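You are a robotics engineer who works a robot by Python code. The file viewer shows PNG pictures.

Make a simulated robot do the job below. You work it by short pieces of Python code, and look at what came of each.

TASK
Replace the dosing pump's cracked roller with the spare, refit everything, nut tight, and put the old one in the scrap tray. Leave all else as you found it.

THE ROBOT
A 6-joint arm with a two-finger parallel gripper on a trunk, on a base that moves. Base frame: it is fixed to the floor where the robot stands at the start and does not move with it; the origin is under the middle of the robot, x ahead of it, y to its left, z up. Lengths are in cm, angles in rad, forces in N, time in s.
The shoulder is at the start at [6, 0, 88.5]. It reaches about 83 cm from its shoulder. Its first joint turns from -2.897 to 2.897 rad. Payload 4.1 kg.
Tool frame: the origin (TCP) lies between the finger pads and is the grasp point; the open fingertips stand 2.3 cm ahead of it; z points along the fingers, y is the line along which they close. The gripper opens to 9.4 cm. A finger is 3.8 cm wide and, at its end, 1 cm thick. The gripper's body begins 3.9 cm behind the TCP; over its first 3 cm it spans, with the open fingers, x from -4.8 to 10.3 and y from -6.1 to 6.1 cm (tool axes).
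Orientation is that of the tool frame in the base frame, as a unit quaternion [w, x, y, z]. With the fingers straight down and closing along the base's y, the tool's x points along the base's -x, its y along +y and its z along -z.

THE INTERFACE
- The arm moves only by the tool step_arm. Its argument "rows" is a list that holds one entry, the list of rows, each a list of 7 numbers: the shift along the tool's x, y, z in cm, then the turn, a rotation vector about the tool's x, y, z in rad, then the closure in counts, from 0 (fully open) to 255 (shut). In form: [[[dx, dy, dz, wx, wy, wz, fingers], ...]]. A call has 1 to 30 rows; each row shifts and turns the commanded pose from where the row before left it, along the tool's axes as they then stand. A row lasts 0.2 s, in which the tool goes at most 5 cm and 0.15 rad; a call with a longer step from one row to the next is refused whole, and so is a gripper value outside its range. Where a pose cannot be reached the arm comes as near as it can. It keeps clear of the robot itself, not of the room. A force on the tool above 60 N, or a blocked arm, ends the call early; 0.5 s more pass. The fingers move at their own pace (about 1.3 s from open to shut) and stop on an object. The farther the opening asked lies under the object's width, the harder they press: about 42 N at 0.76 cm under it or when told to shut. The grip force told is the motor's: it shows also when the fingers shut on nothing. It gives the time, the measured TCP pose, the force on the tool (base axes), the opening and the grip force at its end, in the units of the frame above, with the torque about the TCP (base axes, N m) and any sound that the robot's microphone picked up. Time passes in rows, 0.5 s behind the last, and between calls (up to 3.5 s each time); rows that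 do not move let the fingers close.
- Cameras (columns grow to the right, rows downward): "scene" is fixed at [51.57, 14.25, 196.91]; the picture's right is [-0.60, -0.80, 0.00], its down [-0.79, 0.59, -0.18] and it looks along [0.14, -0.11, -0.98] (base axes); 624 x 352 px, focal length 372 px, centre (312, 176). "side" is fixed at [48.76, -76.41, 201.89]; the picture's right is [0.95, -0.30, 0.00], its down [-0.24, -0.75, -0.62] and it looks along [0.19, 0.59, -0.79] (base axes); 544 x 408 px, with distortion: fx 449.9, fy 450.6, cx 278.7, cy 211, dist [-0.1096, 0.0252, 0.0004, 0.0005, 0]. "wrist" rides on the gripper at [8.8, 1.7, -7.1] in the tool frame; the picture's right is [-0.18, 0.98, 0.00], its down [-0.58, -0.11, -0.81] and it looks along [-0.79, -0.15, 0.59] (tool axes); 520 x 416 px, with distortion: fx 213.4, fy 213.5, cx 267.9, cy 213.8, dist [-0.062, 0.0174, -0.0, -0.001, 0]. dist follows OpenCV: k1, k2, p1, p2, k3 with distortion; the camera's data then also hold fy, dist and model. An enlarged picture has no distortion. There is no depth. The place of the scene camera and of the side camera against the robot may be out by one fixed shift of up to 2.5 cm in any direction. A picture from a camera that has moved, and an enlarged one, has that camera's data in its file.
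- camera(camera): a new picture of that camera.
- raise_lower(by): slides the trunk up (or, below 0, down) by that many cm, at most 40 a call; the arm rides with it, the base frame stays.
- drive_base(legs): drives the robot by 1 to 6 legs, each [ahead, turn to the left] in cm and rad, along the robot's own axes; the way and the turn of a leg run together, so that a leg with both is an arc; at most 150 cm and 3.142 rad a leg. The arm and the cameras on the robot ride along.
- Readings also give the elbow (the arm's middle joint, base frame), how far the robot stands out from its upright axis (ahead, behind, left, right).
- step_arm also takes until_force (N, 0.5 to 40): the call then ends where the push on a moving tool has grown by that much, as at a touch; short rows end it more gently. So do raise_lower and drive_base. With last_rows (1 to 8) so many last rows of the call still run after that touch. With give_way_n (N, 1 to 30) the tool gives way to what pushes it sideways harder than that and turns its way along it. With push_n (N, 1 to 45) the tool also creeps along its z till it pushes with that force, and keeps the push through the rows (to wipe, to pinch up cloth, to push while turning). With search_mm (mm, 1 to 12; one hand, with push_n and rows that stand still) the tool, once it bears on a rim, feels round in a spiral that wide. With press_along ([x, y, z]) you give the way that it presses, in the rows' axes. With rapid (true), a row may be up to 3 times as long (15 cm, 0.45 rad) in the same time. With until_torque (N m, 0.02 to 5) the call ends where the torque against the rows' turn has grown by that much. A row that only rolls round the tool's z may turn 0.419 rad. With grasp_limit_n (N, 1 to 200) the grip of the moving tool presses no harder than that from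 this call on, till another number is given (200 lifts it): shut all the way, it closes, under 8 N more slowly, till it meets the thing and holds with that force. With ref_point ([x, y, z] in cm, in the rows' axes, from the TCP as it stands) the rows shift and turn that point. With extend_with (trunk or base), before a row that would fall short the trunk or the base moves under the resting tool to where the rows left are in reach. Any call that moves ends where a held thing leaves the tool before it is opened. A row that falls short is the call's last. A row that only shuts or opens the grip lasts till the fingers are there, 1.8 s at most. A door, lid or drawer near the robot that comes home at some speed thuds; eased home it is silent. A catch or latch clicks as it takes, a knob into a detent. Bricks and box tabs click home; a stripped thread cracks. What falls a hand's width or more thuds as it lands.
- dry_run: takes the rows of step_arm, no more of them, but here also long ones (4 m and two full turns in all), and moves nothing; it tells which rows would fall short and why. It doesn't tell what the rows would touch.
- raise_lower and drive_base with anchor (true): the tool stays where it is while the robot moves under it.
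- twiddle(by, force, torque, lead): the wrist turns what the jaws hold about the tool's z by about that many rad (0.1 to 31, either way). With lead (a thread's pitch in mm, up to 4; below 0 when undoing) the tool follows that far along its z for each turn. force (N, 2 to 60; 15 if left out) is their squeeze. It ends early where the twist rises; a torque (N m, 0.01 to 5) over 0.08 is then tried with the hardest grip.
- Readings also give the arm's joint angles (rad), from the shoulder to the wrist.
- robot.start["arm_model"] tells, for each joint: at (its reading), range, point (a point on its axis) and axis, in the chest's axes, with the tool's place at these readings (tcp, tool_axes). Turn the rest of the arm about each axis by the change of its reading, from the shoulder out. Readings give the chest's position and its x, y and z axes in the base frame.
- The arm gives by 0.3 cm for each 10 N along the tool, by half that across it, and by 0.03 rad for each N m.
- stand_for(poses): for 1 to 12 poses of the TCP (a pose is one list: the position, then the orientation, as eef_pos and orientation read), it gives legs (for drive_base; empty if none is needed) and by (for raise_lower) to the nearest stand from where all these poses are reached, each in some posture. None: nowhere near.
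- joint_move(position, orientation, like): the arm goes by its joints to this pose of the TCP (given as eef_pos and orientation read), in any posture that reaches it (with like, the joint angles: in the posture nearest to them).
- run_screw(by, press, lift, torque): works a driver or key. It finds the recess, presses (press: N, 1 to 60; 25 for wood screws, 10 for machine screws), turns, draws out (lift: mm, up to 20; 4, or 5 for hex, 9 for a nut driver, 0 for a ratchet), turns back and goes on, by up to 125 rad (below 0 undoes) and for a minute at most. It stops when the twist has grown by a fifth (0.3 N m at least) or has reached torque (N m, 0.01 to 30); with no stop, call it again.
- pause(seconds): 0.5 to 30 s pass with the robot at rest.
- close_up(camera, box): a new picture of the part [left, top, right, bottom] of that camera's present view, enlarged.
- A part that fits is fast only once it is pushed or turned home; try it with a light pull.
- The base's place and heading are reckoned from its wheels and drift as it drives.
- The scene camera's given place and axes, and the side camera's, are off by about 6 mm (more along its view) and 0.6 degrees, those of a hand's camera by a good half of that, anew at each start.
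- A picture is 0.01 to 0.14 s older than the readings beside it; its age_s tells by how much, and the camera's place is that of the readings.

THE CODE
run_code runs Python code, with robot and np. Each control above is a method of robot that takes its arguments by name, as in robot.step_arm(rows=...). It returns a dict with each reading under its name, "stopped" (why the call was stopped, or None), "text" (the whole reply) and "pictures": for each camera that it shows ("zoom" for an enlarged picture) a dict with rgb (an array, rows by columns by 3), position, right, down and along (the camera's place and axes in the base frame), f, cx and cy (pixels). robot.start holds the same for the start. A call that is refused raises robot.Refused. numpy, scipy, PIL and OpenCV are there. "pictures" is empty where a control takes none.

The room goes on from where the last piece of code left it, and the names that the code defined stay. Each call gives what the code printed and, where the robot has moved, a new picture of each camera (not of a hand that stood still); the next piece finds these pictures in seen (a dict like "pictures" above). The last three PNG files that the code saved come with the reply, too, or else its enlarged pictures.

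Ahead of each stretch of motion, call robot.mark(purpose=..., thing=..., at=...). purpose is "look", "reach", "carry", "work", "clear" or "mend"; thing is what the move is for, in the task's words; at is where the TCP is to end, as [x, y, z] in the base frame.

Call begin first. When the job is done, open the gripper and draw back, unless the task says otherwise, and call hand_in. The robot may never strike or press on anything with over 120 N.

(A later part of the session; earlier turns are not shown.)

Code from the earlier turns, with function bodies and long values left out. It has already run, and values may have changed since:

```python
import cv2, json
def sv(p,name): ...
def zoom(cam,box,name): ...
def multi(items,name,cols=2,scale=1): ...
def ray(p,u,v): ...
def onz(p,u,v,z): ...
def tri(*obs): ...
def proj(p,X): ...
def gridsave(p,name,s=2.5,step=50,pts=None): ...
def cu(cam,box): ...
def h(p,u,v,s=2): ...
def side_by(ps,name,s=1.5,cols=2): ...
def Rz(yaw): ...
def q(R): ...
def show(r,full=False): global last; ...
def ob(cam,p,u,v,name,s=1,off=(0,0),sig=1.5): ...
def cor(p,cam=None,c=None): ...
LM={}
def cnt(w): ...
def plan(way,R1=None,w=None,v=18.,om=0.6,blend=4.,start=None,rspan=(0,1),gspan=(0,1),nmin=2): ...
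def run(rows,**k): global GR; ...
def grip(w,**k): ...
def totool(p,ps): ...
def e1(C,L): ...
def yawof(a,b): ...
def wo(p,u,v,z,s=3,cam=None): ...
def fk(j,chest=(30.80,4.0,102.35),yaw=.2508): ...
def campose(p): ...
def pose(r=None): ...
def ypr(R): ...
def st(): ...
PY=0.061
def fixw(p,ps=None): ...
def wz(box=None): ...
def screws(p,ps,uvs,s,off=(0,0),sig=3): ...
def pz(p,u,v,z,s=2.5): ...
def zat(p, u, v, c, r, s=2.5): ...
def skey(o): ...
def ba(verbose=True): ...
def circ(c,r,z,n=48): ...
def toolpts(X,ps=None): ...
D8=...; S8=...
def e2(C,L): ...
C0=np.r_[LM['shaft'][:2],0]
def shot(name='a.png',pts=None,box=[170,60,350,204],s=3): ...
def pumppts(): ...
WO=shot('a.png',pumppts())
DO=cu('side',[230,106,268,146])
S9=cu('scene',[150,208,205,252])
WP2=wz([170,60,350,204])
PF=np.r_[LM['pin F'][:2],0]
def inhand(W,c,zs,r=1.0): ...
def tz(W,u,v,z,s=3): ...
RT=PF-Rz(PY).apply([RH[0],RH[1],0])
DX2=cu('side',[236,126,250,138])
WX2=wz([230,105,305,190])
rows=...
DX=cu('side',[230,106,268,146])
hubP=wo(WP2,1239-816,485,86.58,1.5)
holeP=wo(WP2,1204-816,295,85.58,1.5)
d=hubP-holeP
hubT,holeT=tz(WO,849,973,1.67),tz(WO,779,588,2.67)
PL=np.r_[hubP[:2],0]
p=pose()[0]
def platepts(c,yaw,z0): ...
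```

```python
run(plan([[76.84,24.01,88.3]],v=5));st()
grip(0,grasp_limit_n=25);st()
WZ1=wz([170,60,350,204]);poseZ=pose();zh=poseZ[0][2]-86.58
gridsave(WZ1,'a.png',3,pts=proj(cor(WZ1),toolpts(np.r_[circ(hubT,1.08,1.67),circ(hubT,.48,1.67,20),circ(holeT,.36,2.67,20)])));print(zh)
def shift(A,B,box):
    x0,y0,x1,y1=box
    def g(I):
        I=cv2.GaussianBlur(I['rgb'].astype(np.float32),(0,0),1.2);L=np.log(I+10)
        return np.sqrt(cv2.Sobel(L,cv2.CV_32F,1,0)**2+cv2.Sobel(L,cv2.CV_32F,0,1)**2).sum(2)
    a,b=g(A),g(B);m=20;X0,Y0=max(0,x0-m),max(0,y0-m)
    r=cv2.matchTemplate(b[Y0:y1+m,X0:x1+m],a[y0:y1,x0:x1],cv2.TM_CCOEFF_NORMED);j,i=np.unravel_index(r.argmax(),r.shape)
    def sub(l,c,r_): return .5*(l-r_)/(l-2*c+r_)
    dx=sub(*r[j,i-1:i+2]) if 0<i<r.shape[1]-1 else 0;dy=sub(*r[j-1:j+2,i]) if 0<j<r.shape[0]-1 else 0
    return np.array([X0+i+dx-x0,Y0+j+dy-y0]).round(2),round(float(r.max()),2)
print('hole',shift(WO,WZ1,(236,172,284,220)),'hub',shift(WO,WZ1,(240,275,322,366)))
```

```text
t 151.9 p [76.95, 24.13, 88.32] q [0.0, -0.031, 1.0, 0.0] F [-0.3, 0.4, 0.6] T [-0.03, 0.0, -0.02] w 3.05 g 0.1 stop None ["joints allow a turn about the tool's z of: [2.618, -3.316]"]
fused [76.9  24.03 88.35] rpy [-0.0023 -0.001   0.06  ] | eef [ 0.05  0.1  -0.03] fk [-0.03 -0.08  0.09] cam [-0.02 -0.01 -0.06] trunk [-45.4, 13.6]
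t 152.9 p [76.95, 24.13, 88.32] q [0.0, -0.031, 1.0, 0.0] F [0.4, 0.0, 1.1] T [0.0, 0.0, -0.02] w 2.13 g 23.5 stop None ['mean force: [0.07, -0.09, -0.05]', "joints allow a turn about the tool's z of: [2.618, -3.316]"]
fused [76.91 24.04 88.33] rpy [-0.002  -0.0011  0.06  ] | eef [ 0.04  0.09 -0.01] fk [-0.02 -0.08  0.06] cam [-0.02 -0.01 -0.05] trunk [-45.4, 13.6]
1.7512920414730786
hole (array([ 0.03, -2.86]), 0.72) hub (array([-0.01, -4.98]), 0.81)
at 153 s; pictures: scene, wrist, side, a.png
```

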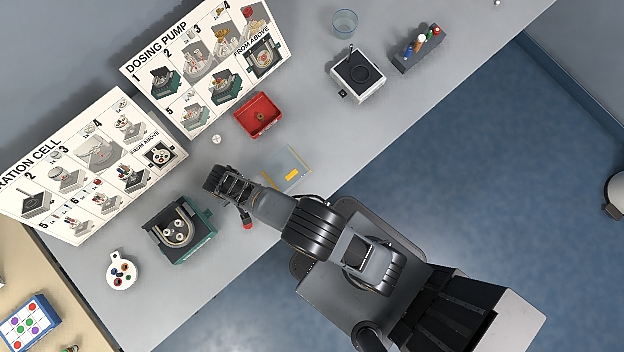

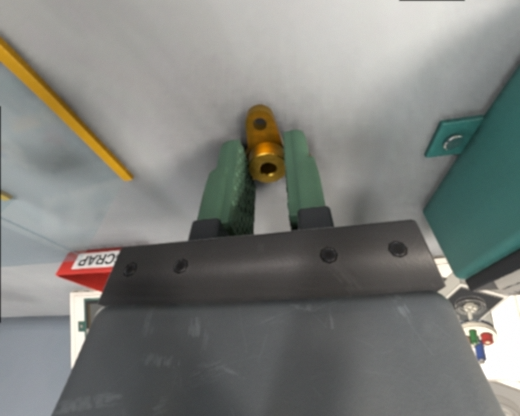

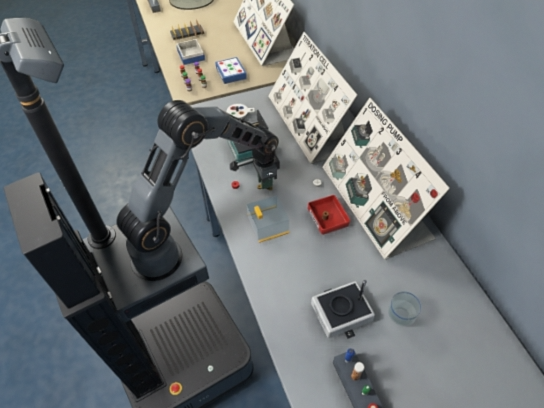

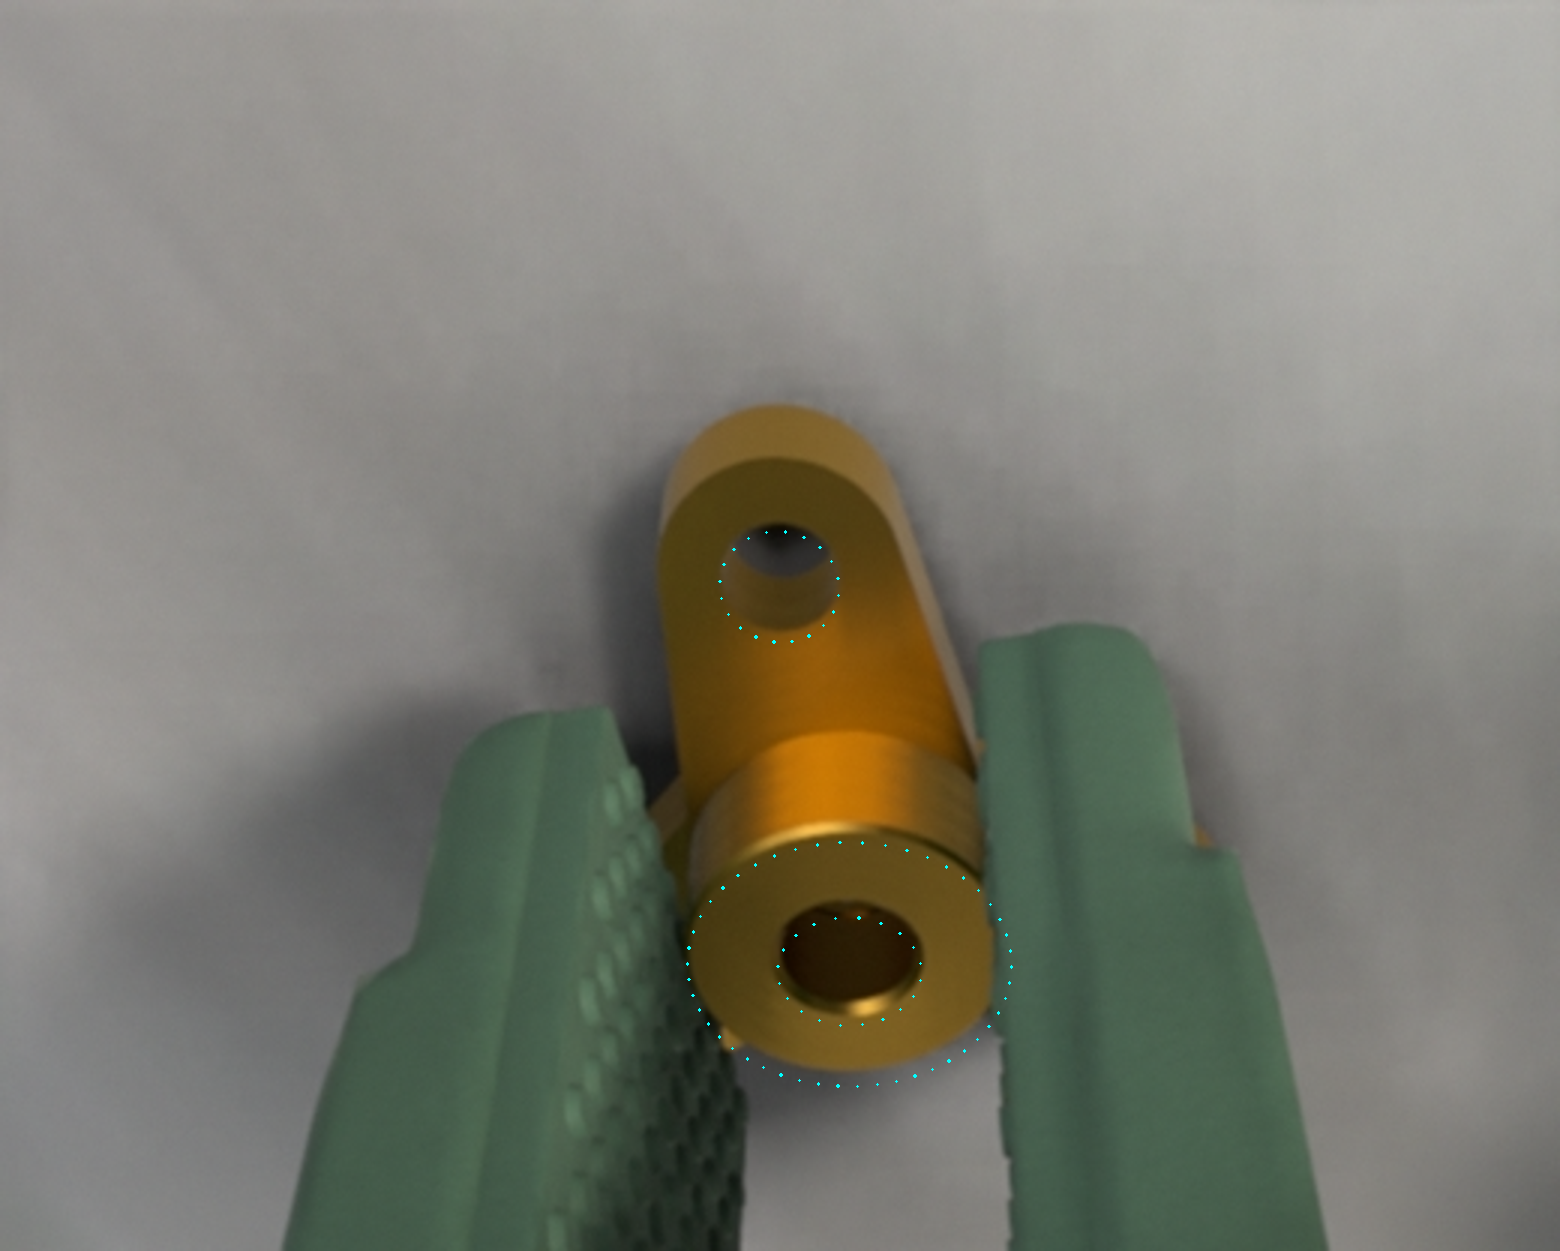

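```python
hub2,hole2=tz(WZ1,849,973-15,1.77),tz(WZ1,779,588-10,2.77);print(hub2,hole2)
PT=C0-Rz(PY).apply([hub2[0],hub2[1],0]);print(PT)
robot.mark(purpose='carry',thing="rotor plate",at=(PT+[0,0,98.07]).round(2).tolist())
p=pose()[0]
run(plan([[p[0],p[1],102.5],PT+[0,0,103.5],PT+[0,0,101.25]],v=14,blend=[5,1.1])+[[0,0,0,0,0,0,255.]]);st()
Wa=shot('a.png',np.r_[pumppts(),platepts(C0,PY,pose()[0][2]-3.39)]);posea=pose()
Da=cu('side',[230,106,268,146]);side_by([DO,Da],'b.png',1.7)
print('hole',shift(WZ1,Wa,(236,172,284,220)),'hub',shift(WZ1,Wa,(240,275,322,366)),'pin',shift(WO,Wa,(245,95,285,135)),'side plate',shift(DO,Da,(175,155,215,205)),shift(DO,Da,(280,185,335,220)))
```

```text
[-0.00283337  0.02088078  1.77      ] [ 2.17190752 -0.00457116  2.77      ]
[76.51856276 42.77789555  0.        ]
t 156.5 p [76.55, 42.73, 101.39] q [0.0, -0.031, 1.0, 0.0] F [0.0, -0.4, -0.6] T [-0.03, 0.01, -0.02] w 2.13 g 22.8 stop None ["joints allow a turn about the tool's z of: [2.269, -3.665]"]
fused [ 76.53  42.67 101.37] rpy [-0.0011  0.0003  0.0603] | eef [0.02 0.06 0.02] fk [-0.03 -0.04  0.01] cam [ 0.01 -0.02 -0.03] trunk [-45.4, 13.6]
hole (array([ 0.33, -0.88]), 0.68) hub (array([0.18, 0.27]), 0.81) pin (array([ 3.43, -7.9 ]), 0.54) side plate (array([2.91, 1.11]), 0.84) (array([3.05, 1.34]), 0.86)
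at 157 s; pictures: scene, wrist, side, a.png, b.png
```

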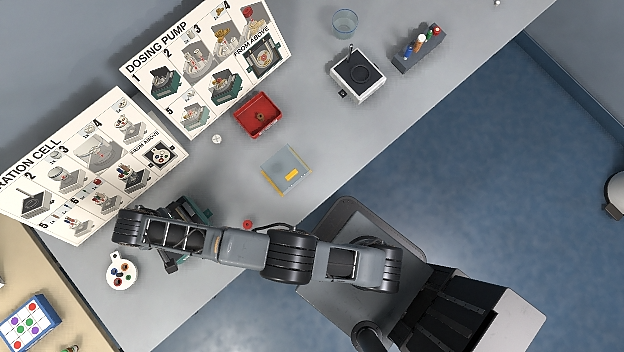

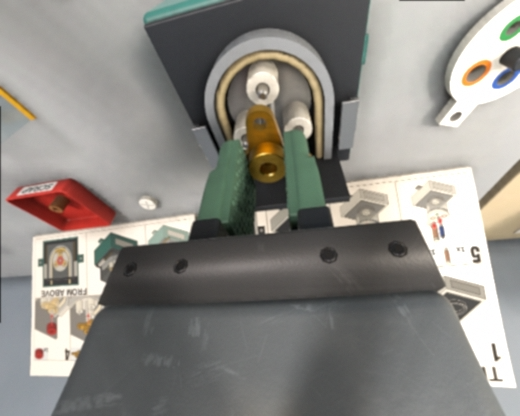

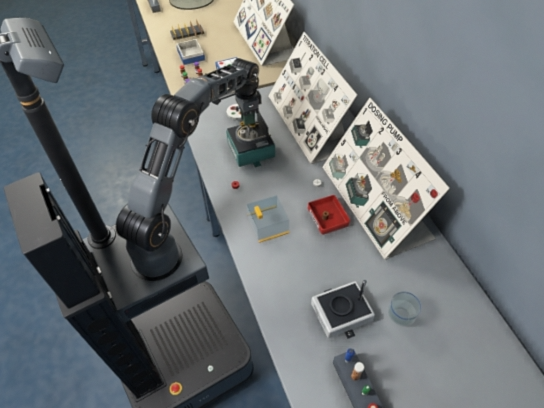

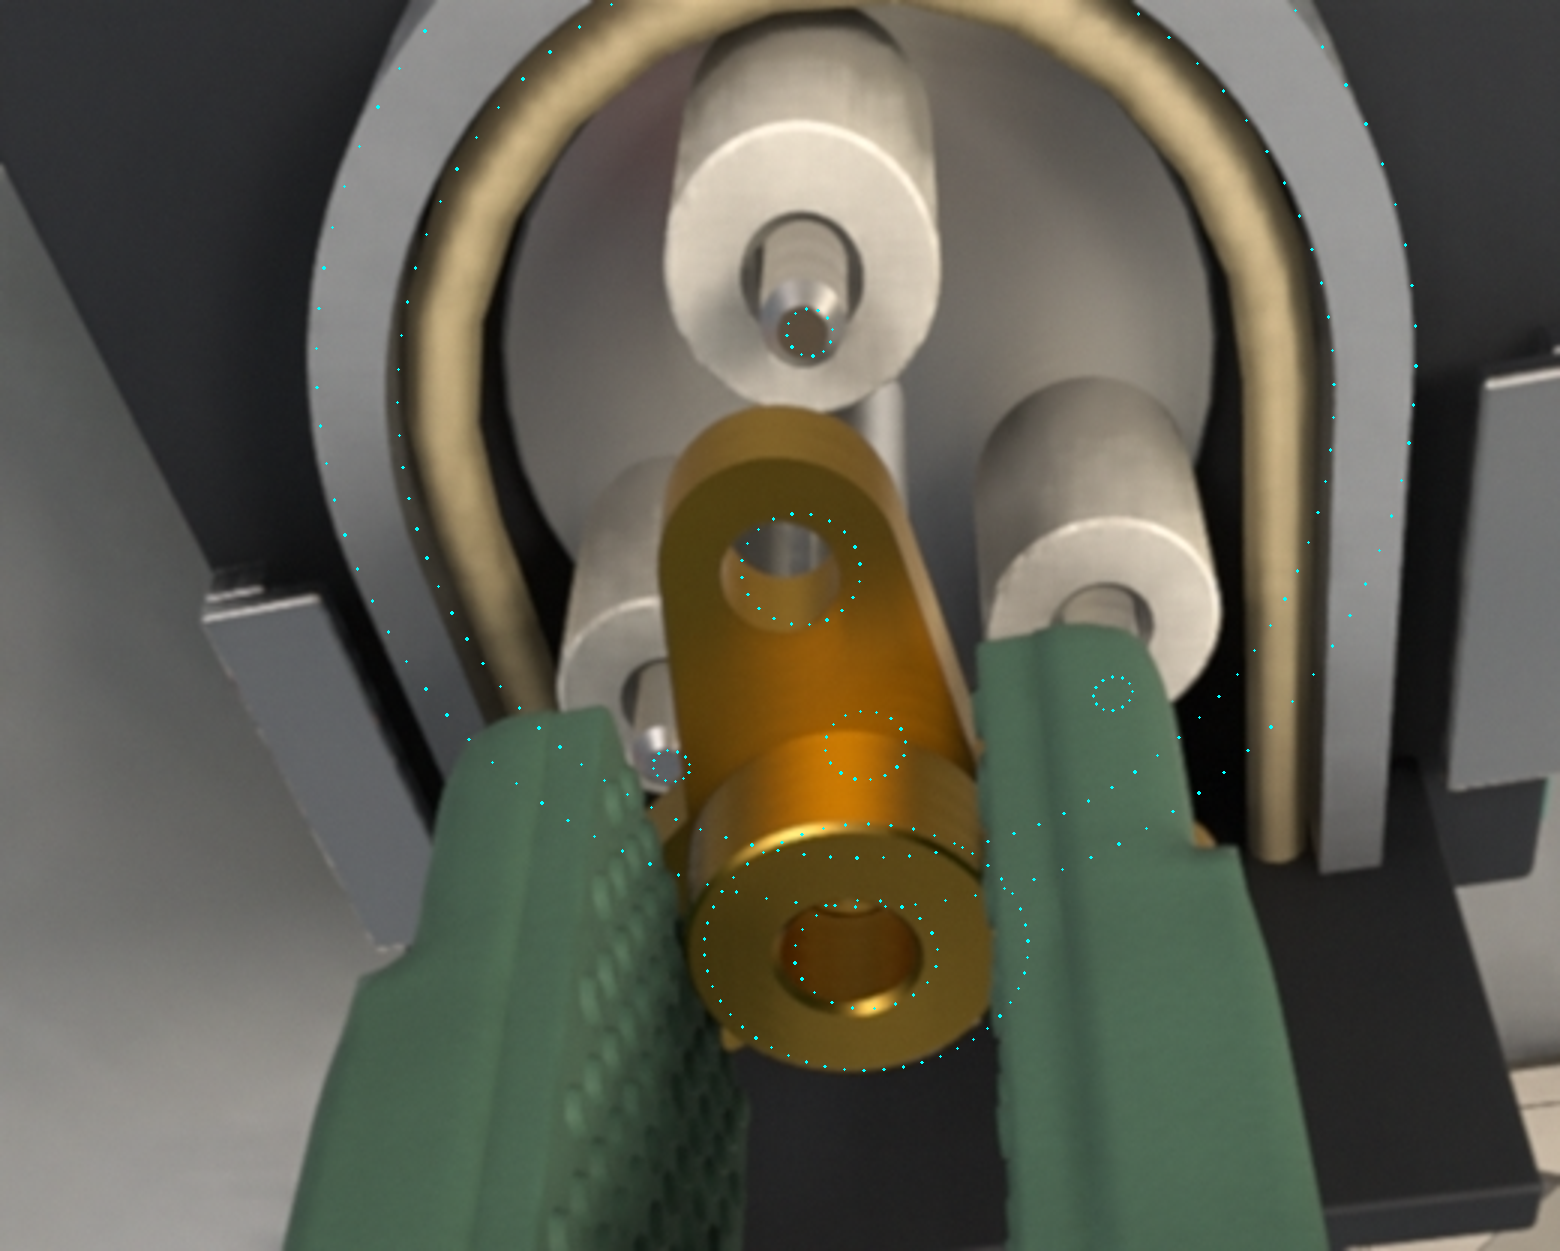

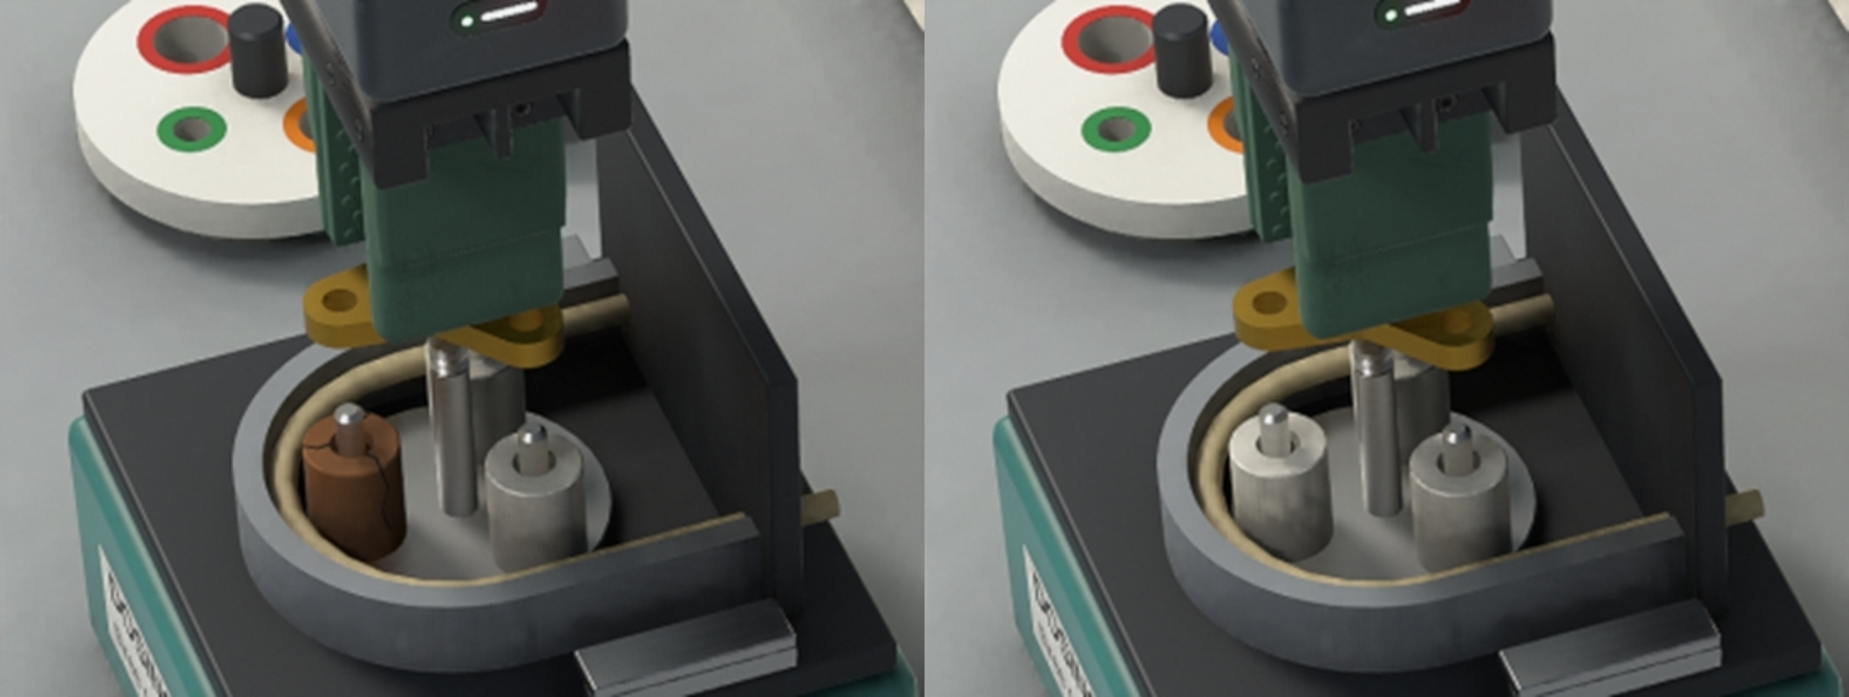

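```python
def steps(ds,yaw=0.,g=255.):
    R=pose()[1];rows=[]
    for i,d in enumerate(ds): rows.append([float(x) for x in R.inv().apply(d)]+[0,0,-yaw if i==0 else 0,g])
    return rows
robot.mark(purpose='work',thing="rotor plate",at=(PT+[0,0,98.07]).round(2).tolist())
ds=[[-.03,.05,-.1],[-.02,.03,-.2]]+[[0,0,-.2]]*3+[[0,0,-.3]]*4+[[0,0,-.2]]*5+[[0,0,-.12]]*4
run(steps(ds,-.006),until_force=10);st()
Wb=shot('a.png',np.r_[pumppts(),platepts(C0,PY,94.68)]);poseb=pose()
Db=cu('side',[230,106,268,146]);gridsave(Db,'b.png',1.7)
```

```text
t 159.2 p [76.52, 42.92, 99.59] q [0.0, -0.027, 1.0, -0.001] F [-0.4, 0.3, -0.8] T [-0.01, 0.0, -0.02] w 2.13 g 23.5 stop stopped in row 11: the force on the tool changed by as much as was asked; the commanded pose now lies on the row's line, as far along as the tool got ["joints allow a turn about the tool's z of: [2.269, -3.665]", "stopped in row 11: the force on the tool changed by as much as was asked; the commanded pose now lies on the row's line, as far along as the tool got"]
fused [76.52 42.89 99.54] rpy [-0.0018 -0.0001  0.0508] | eef [-0.    0.03  0.05] fk [-0.05 -0.06  0.11] cam [ 0.05  0.03 -0.17] trunk [-45.4, 13.6]
at 159 s; pictures: scene, wrist, side, a.png, b.png
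```

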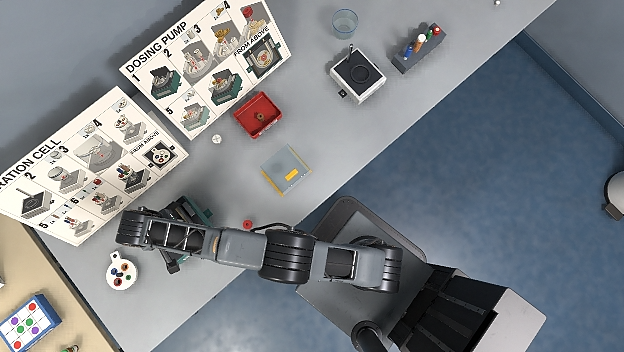

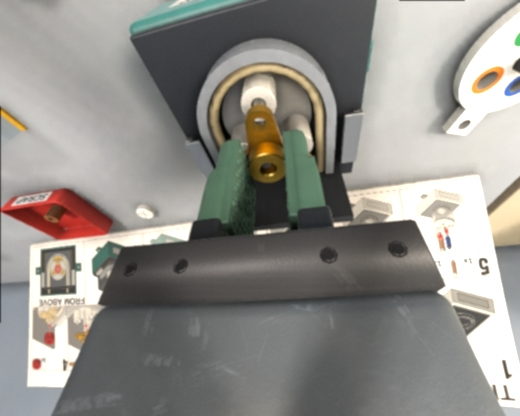

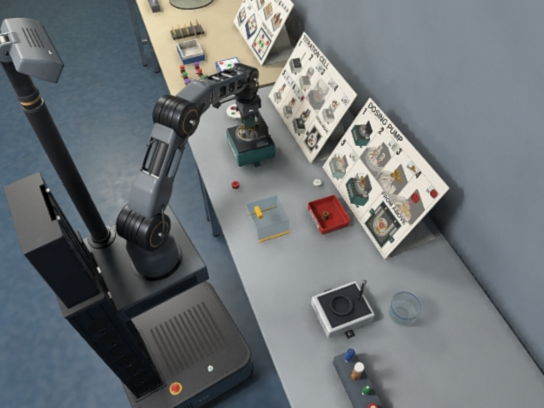

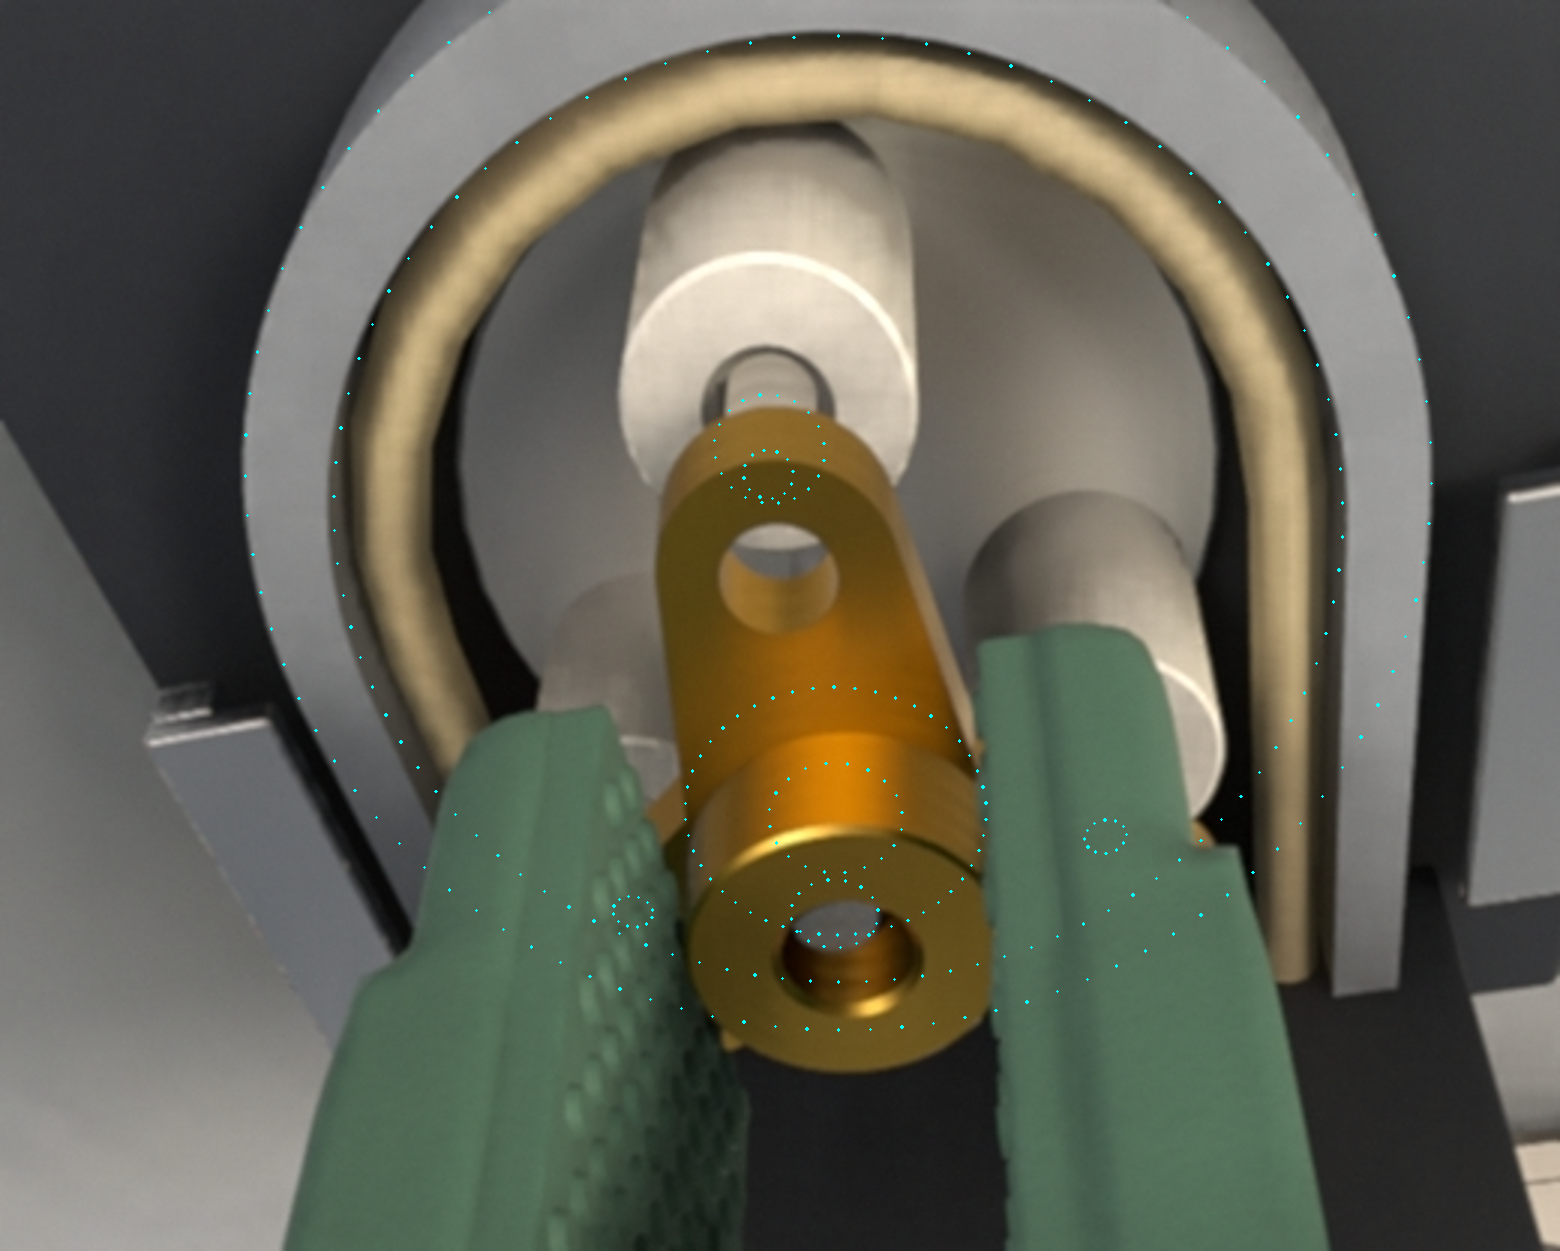

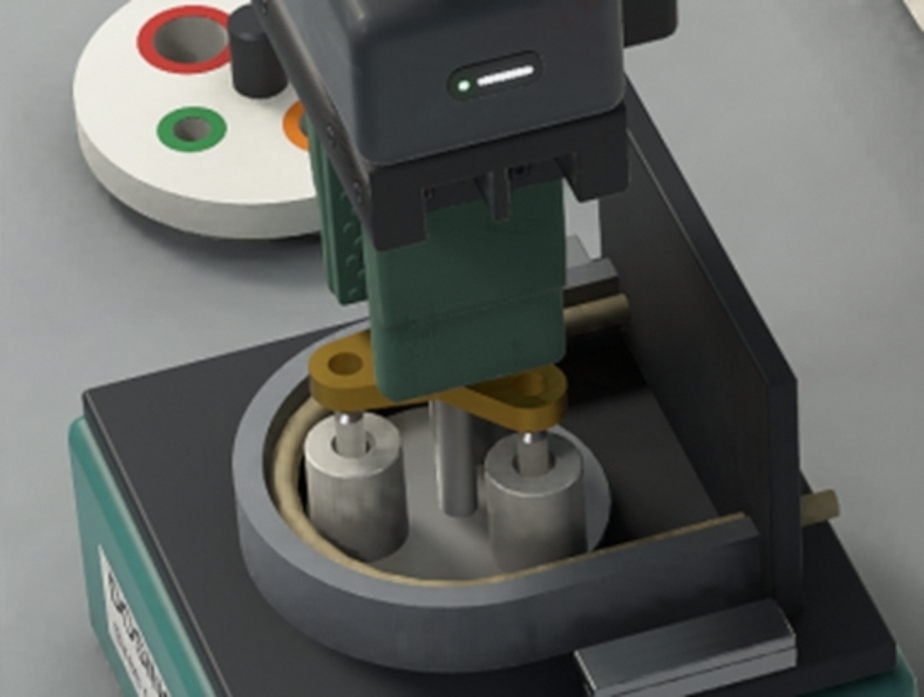

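```python
gridsave(Wb,'a.png',3,pts=proj(cor(Wb),np.r_[circ(C0,.3,LM['shaft'][2],16),circ(PF,.45,94.68,20),platepts(C0,PY,poseb[0][2]-3.39)]))
Db2=cu('side',[238,122,254,136]);zp=poseb[0][2]-2.77
gridsave(Db2,'b.png',2.5,pts=proj(cor(Db2,'side'),np.r_[circ(PF,.36,zp,16),circ(PF,.75,zp,24),circ(LM['pin R'],.75,zp,24),circ(PF,.45,94.68,20),circ(LM['pin R'],.45,94.68,20)]))
```

```text
at 159 s; pictures: a.png, b.png
```

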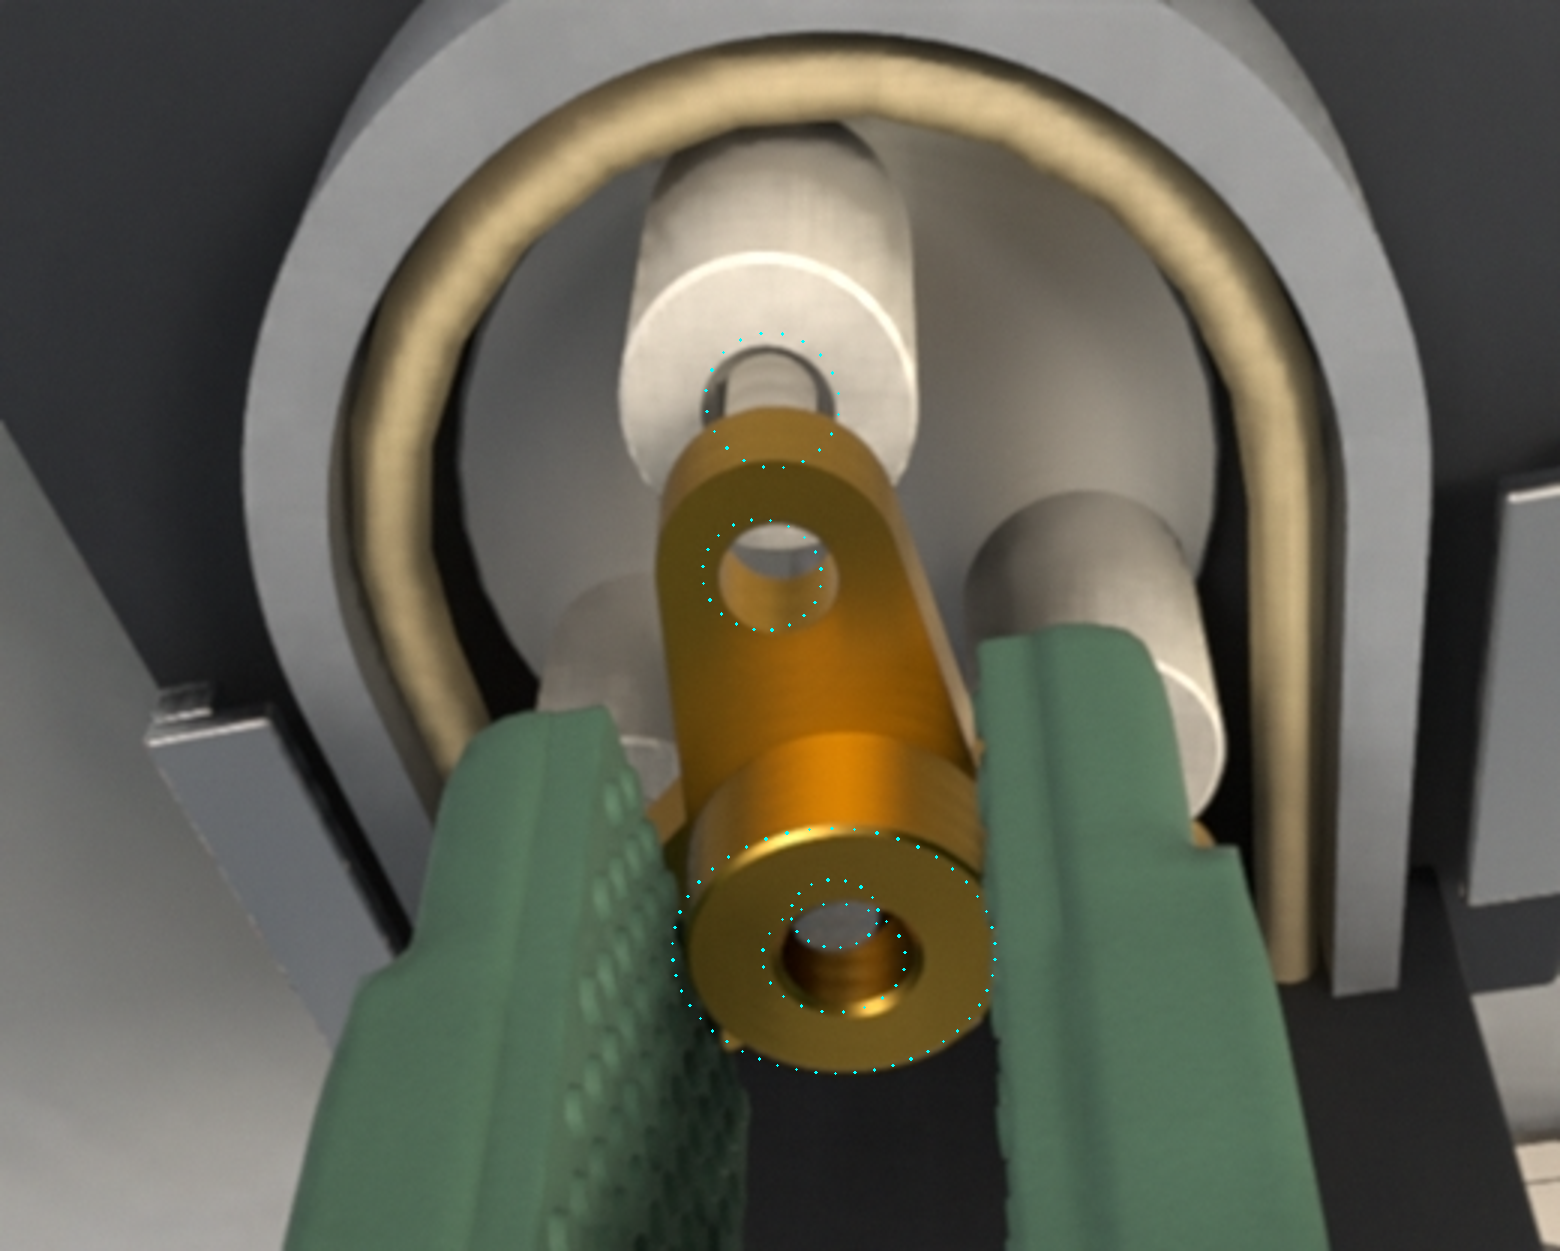

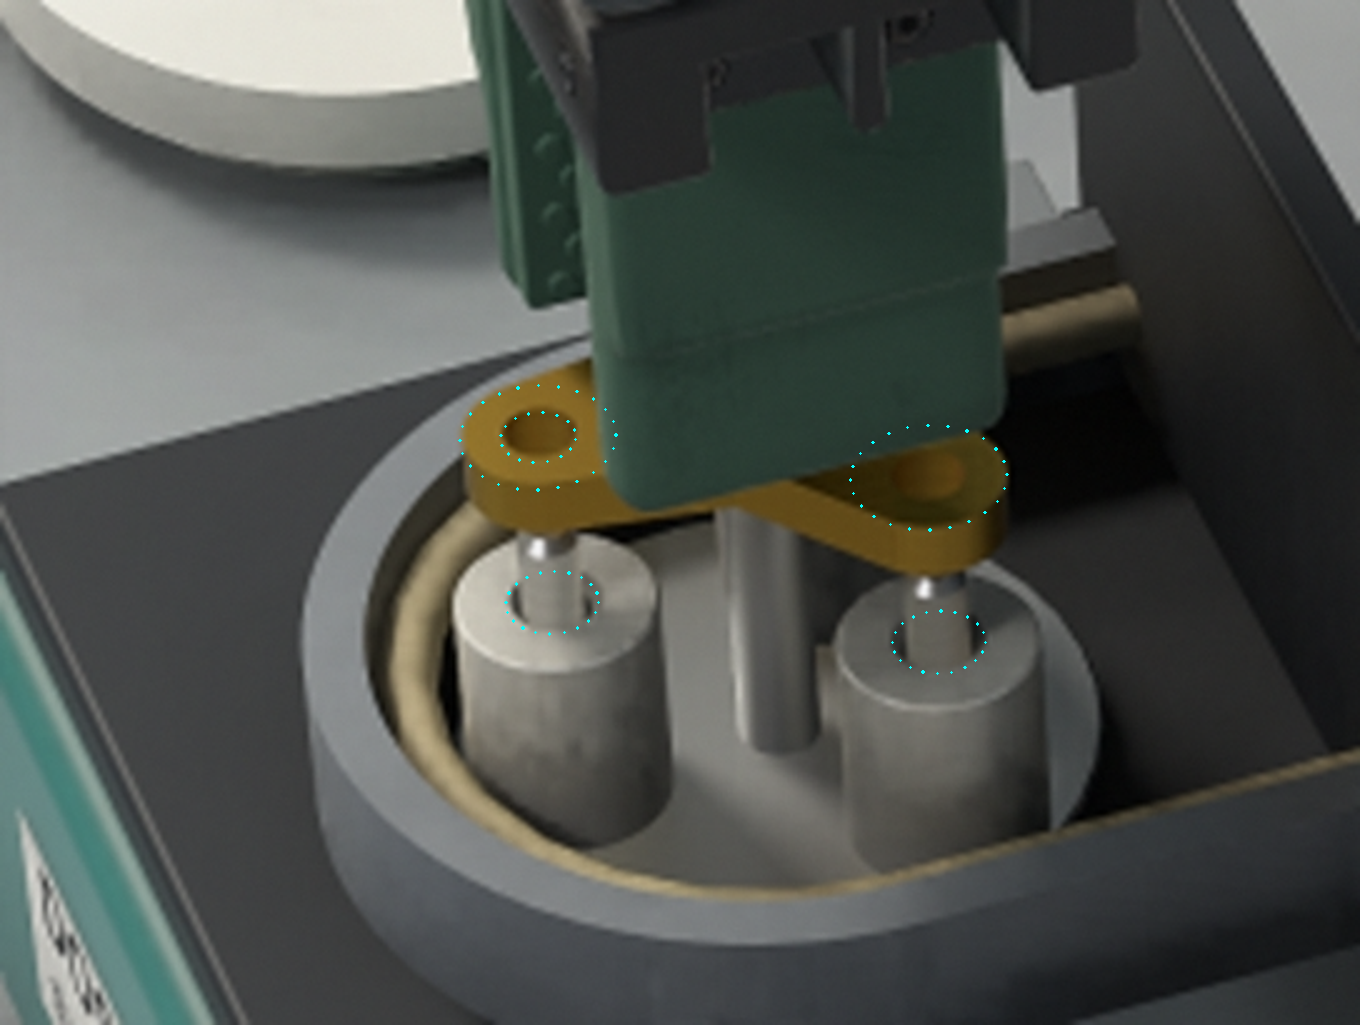

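```python
ds=[[-.02,-.085,0],[0,0,-.04],[0,0,-.1]]+[[0,0,-.15]]*8+[[0,0,-.1]]*5
run(steps(ds,.002),until_force=10);st()
Wb=shot('a.png',np.r_[pumppts(),platepts(C0,PY,94.68)]);poseb=pose()
Db=cu('side',[230,106,268,146]);gridsave(Db,'b.png',1.7)
```

```text
t 162.7 p [76.39, 42.75, 98.12] q [0.001, -0.027, 1.0, 0.001] F [-1.1, 0.3, 8.5] T [0.01, 0.04, 0.06] w 2.13 g 23.1 stop None ["joints allow a turn about the tool's z of: [2.269, -3.665]"]
fused [76.45 42.82 98.11] rpy [ 0.0018 -0.0035  0.0508] | eef [-0.06 -0.07  0.01] fk [ 0.04 -0.01  0.02] cam [ 0.03  0.08 -0.03] trunk [-45.4, 13.6]
at 163 s; pictures: scene, wrist, side, a.png, b.png
```

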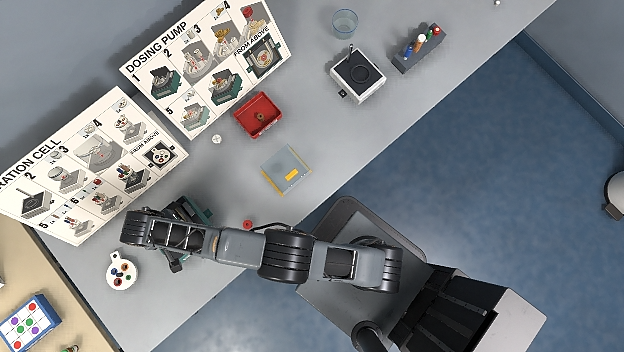

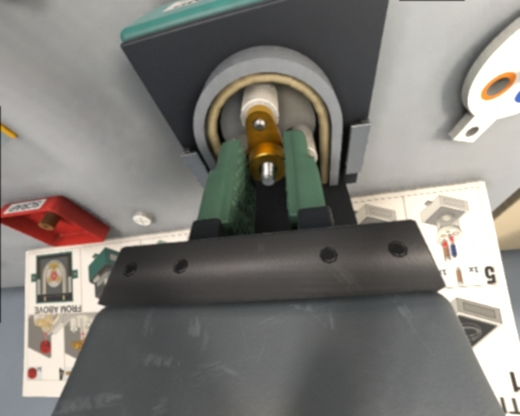

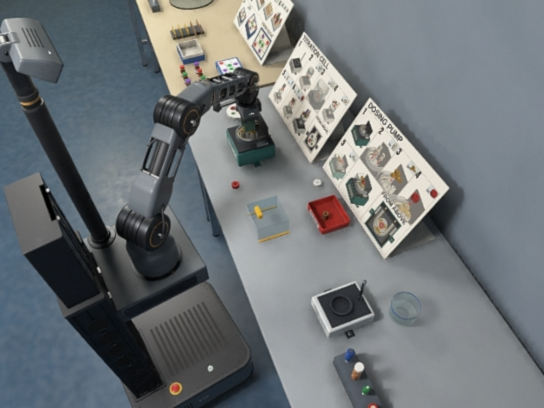

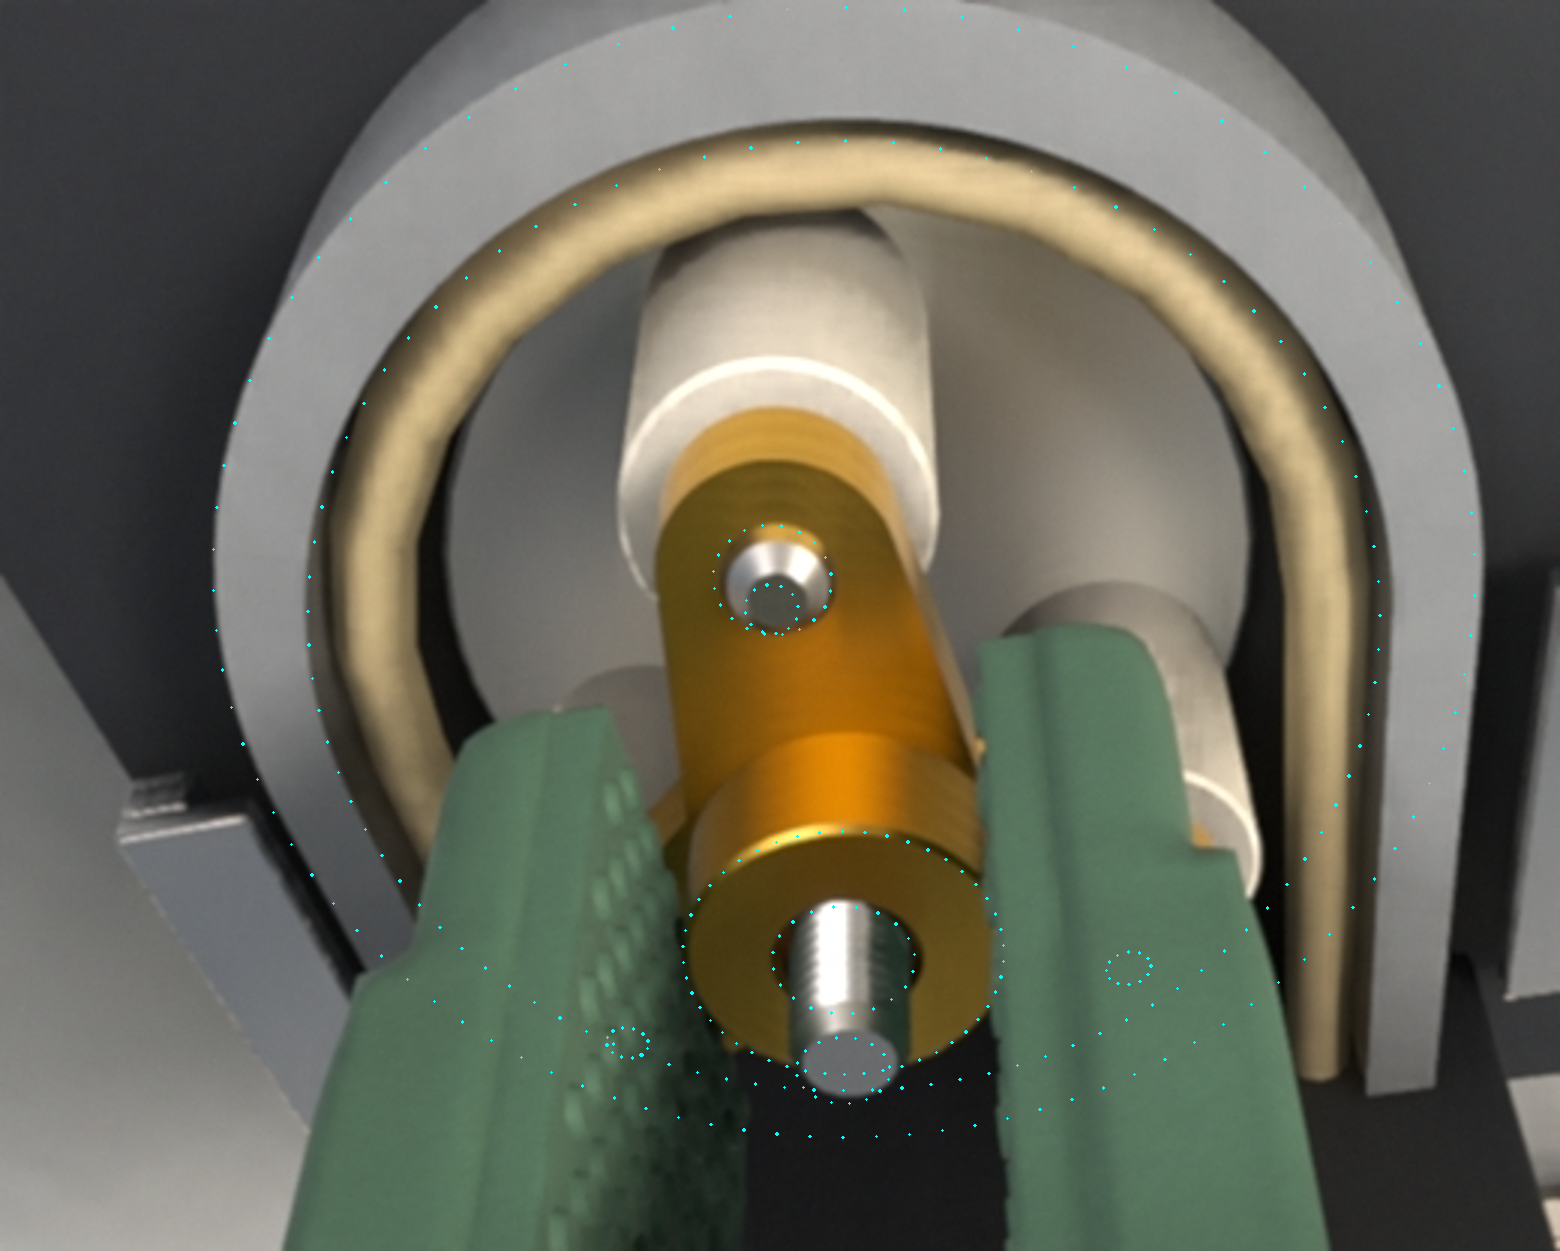

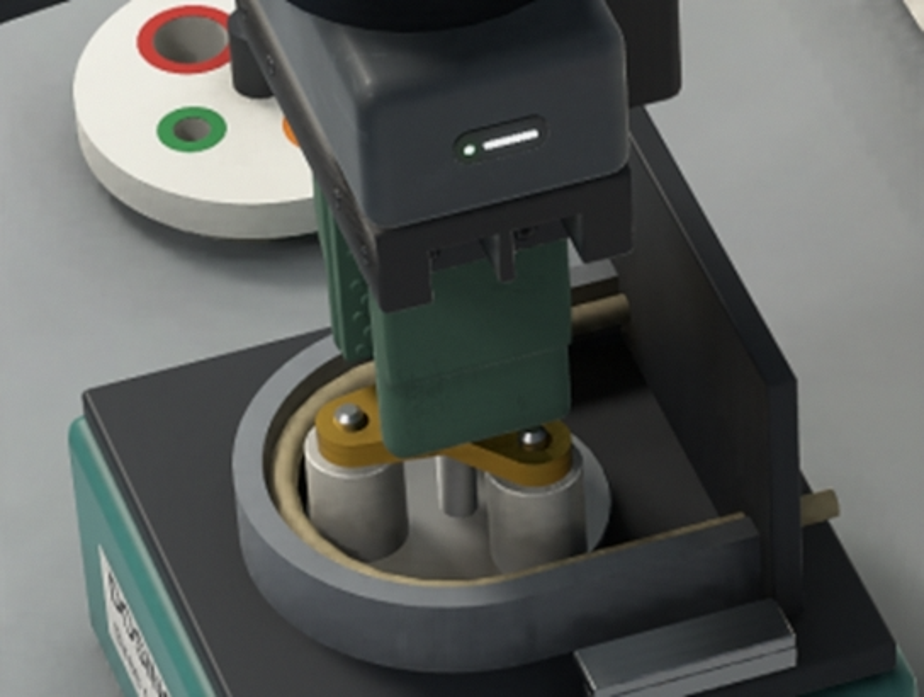

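```python
Sn=cu('scene',[235,214,260,234]);Dn=cu('side',[226,176,246,194])
robot.mark(purpose='clear',thing="rotor plate",at=pose()[0].round(2).tolist())
run([[0,0,-.25,0,0,0,255.],[0,0,0,0,0,0,cnt(3.8)]])
NU=np.array([66.98,26.93,0])
robot.mark(purpose='reach',thing="nut",at=(NU+[0,0,87.5]).round(2).tolist())
p=pose()[0]
run(plan([[p[0],p[1],102.8],NU+[0,0,101],NU+[0,0,89.5]],Rz(np.pi/2+PY),v=15,om=.7,blend=[2.2,5],rspan=(.1,.9)));st()
Wc=shot('a.png',np.r_[circ(NU,1.38,86.33),circ(NU,.47,86.33,16)]);posec=pose()
side_by([cu('scene',[150,208,205,252]),cu('side',[230,116,268,146]),S8,D8],'b.png',1.5)
```

```text
t 163.5 p [76.49, 42.81, 98.13] q [0.001, -0.027, 1.0, 0.001] F [-0.3, 0.9, 0.3] T [0.04, 0.01, -0.01] w 3.85 g 0.1 stop None ["joints allow a turn about the tool's z of: [2.269, -3.665]"]
t 167.1 p [66.83, 26.87, 89.51] q [0.001, 0.73, -0.684, -0.001] F [0.2, -0.4, 0.2] T [0.01, -0.01, -0.01] w 3.85 g 0.1 stop None ["joints allow a turn about the tool's z of: [4.014, -1.92]"]
fused [66.96 26.85 89.48] rpy [ 0.0005 -0.0003  1.6348] | eef [-0.13  0.02  0.03] fk [ 0.   -0.04  0.02] cam [ 0.13  0.02 -0.05] trunk [-45.4, 13.6]
at 167 s; pictures: scene, wrist, side, a.png, b.png
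```

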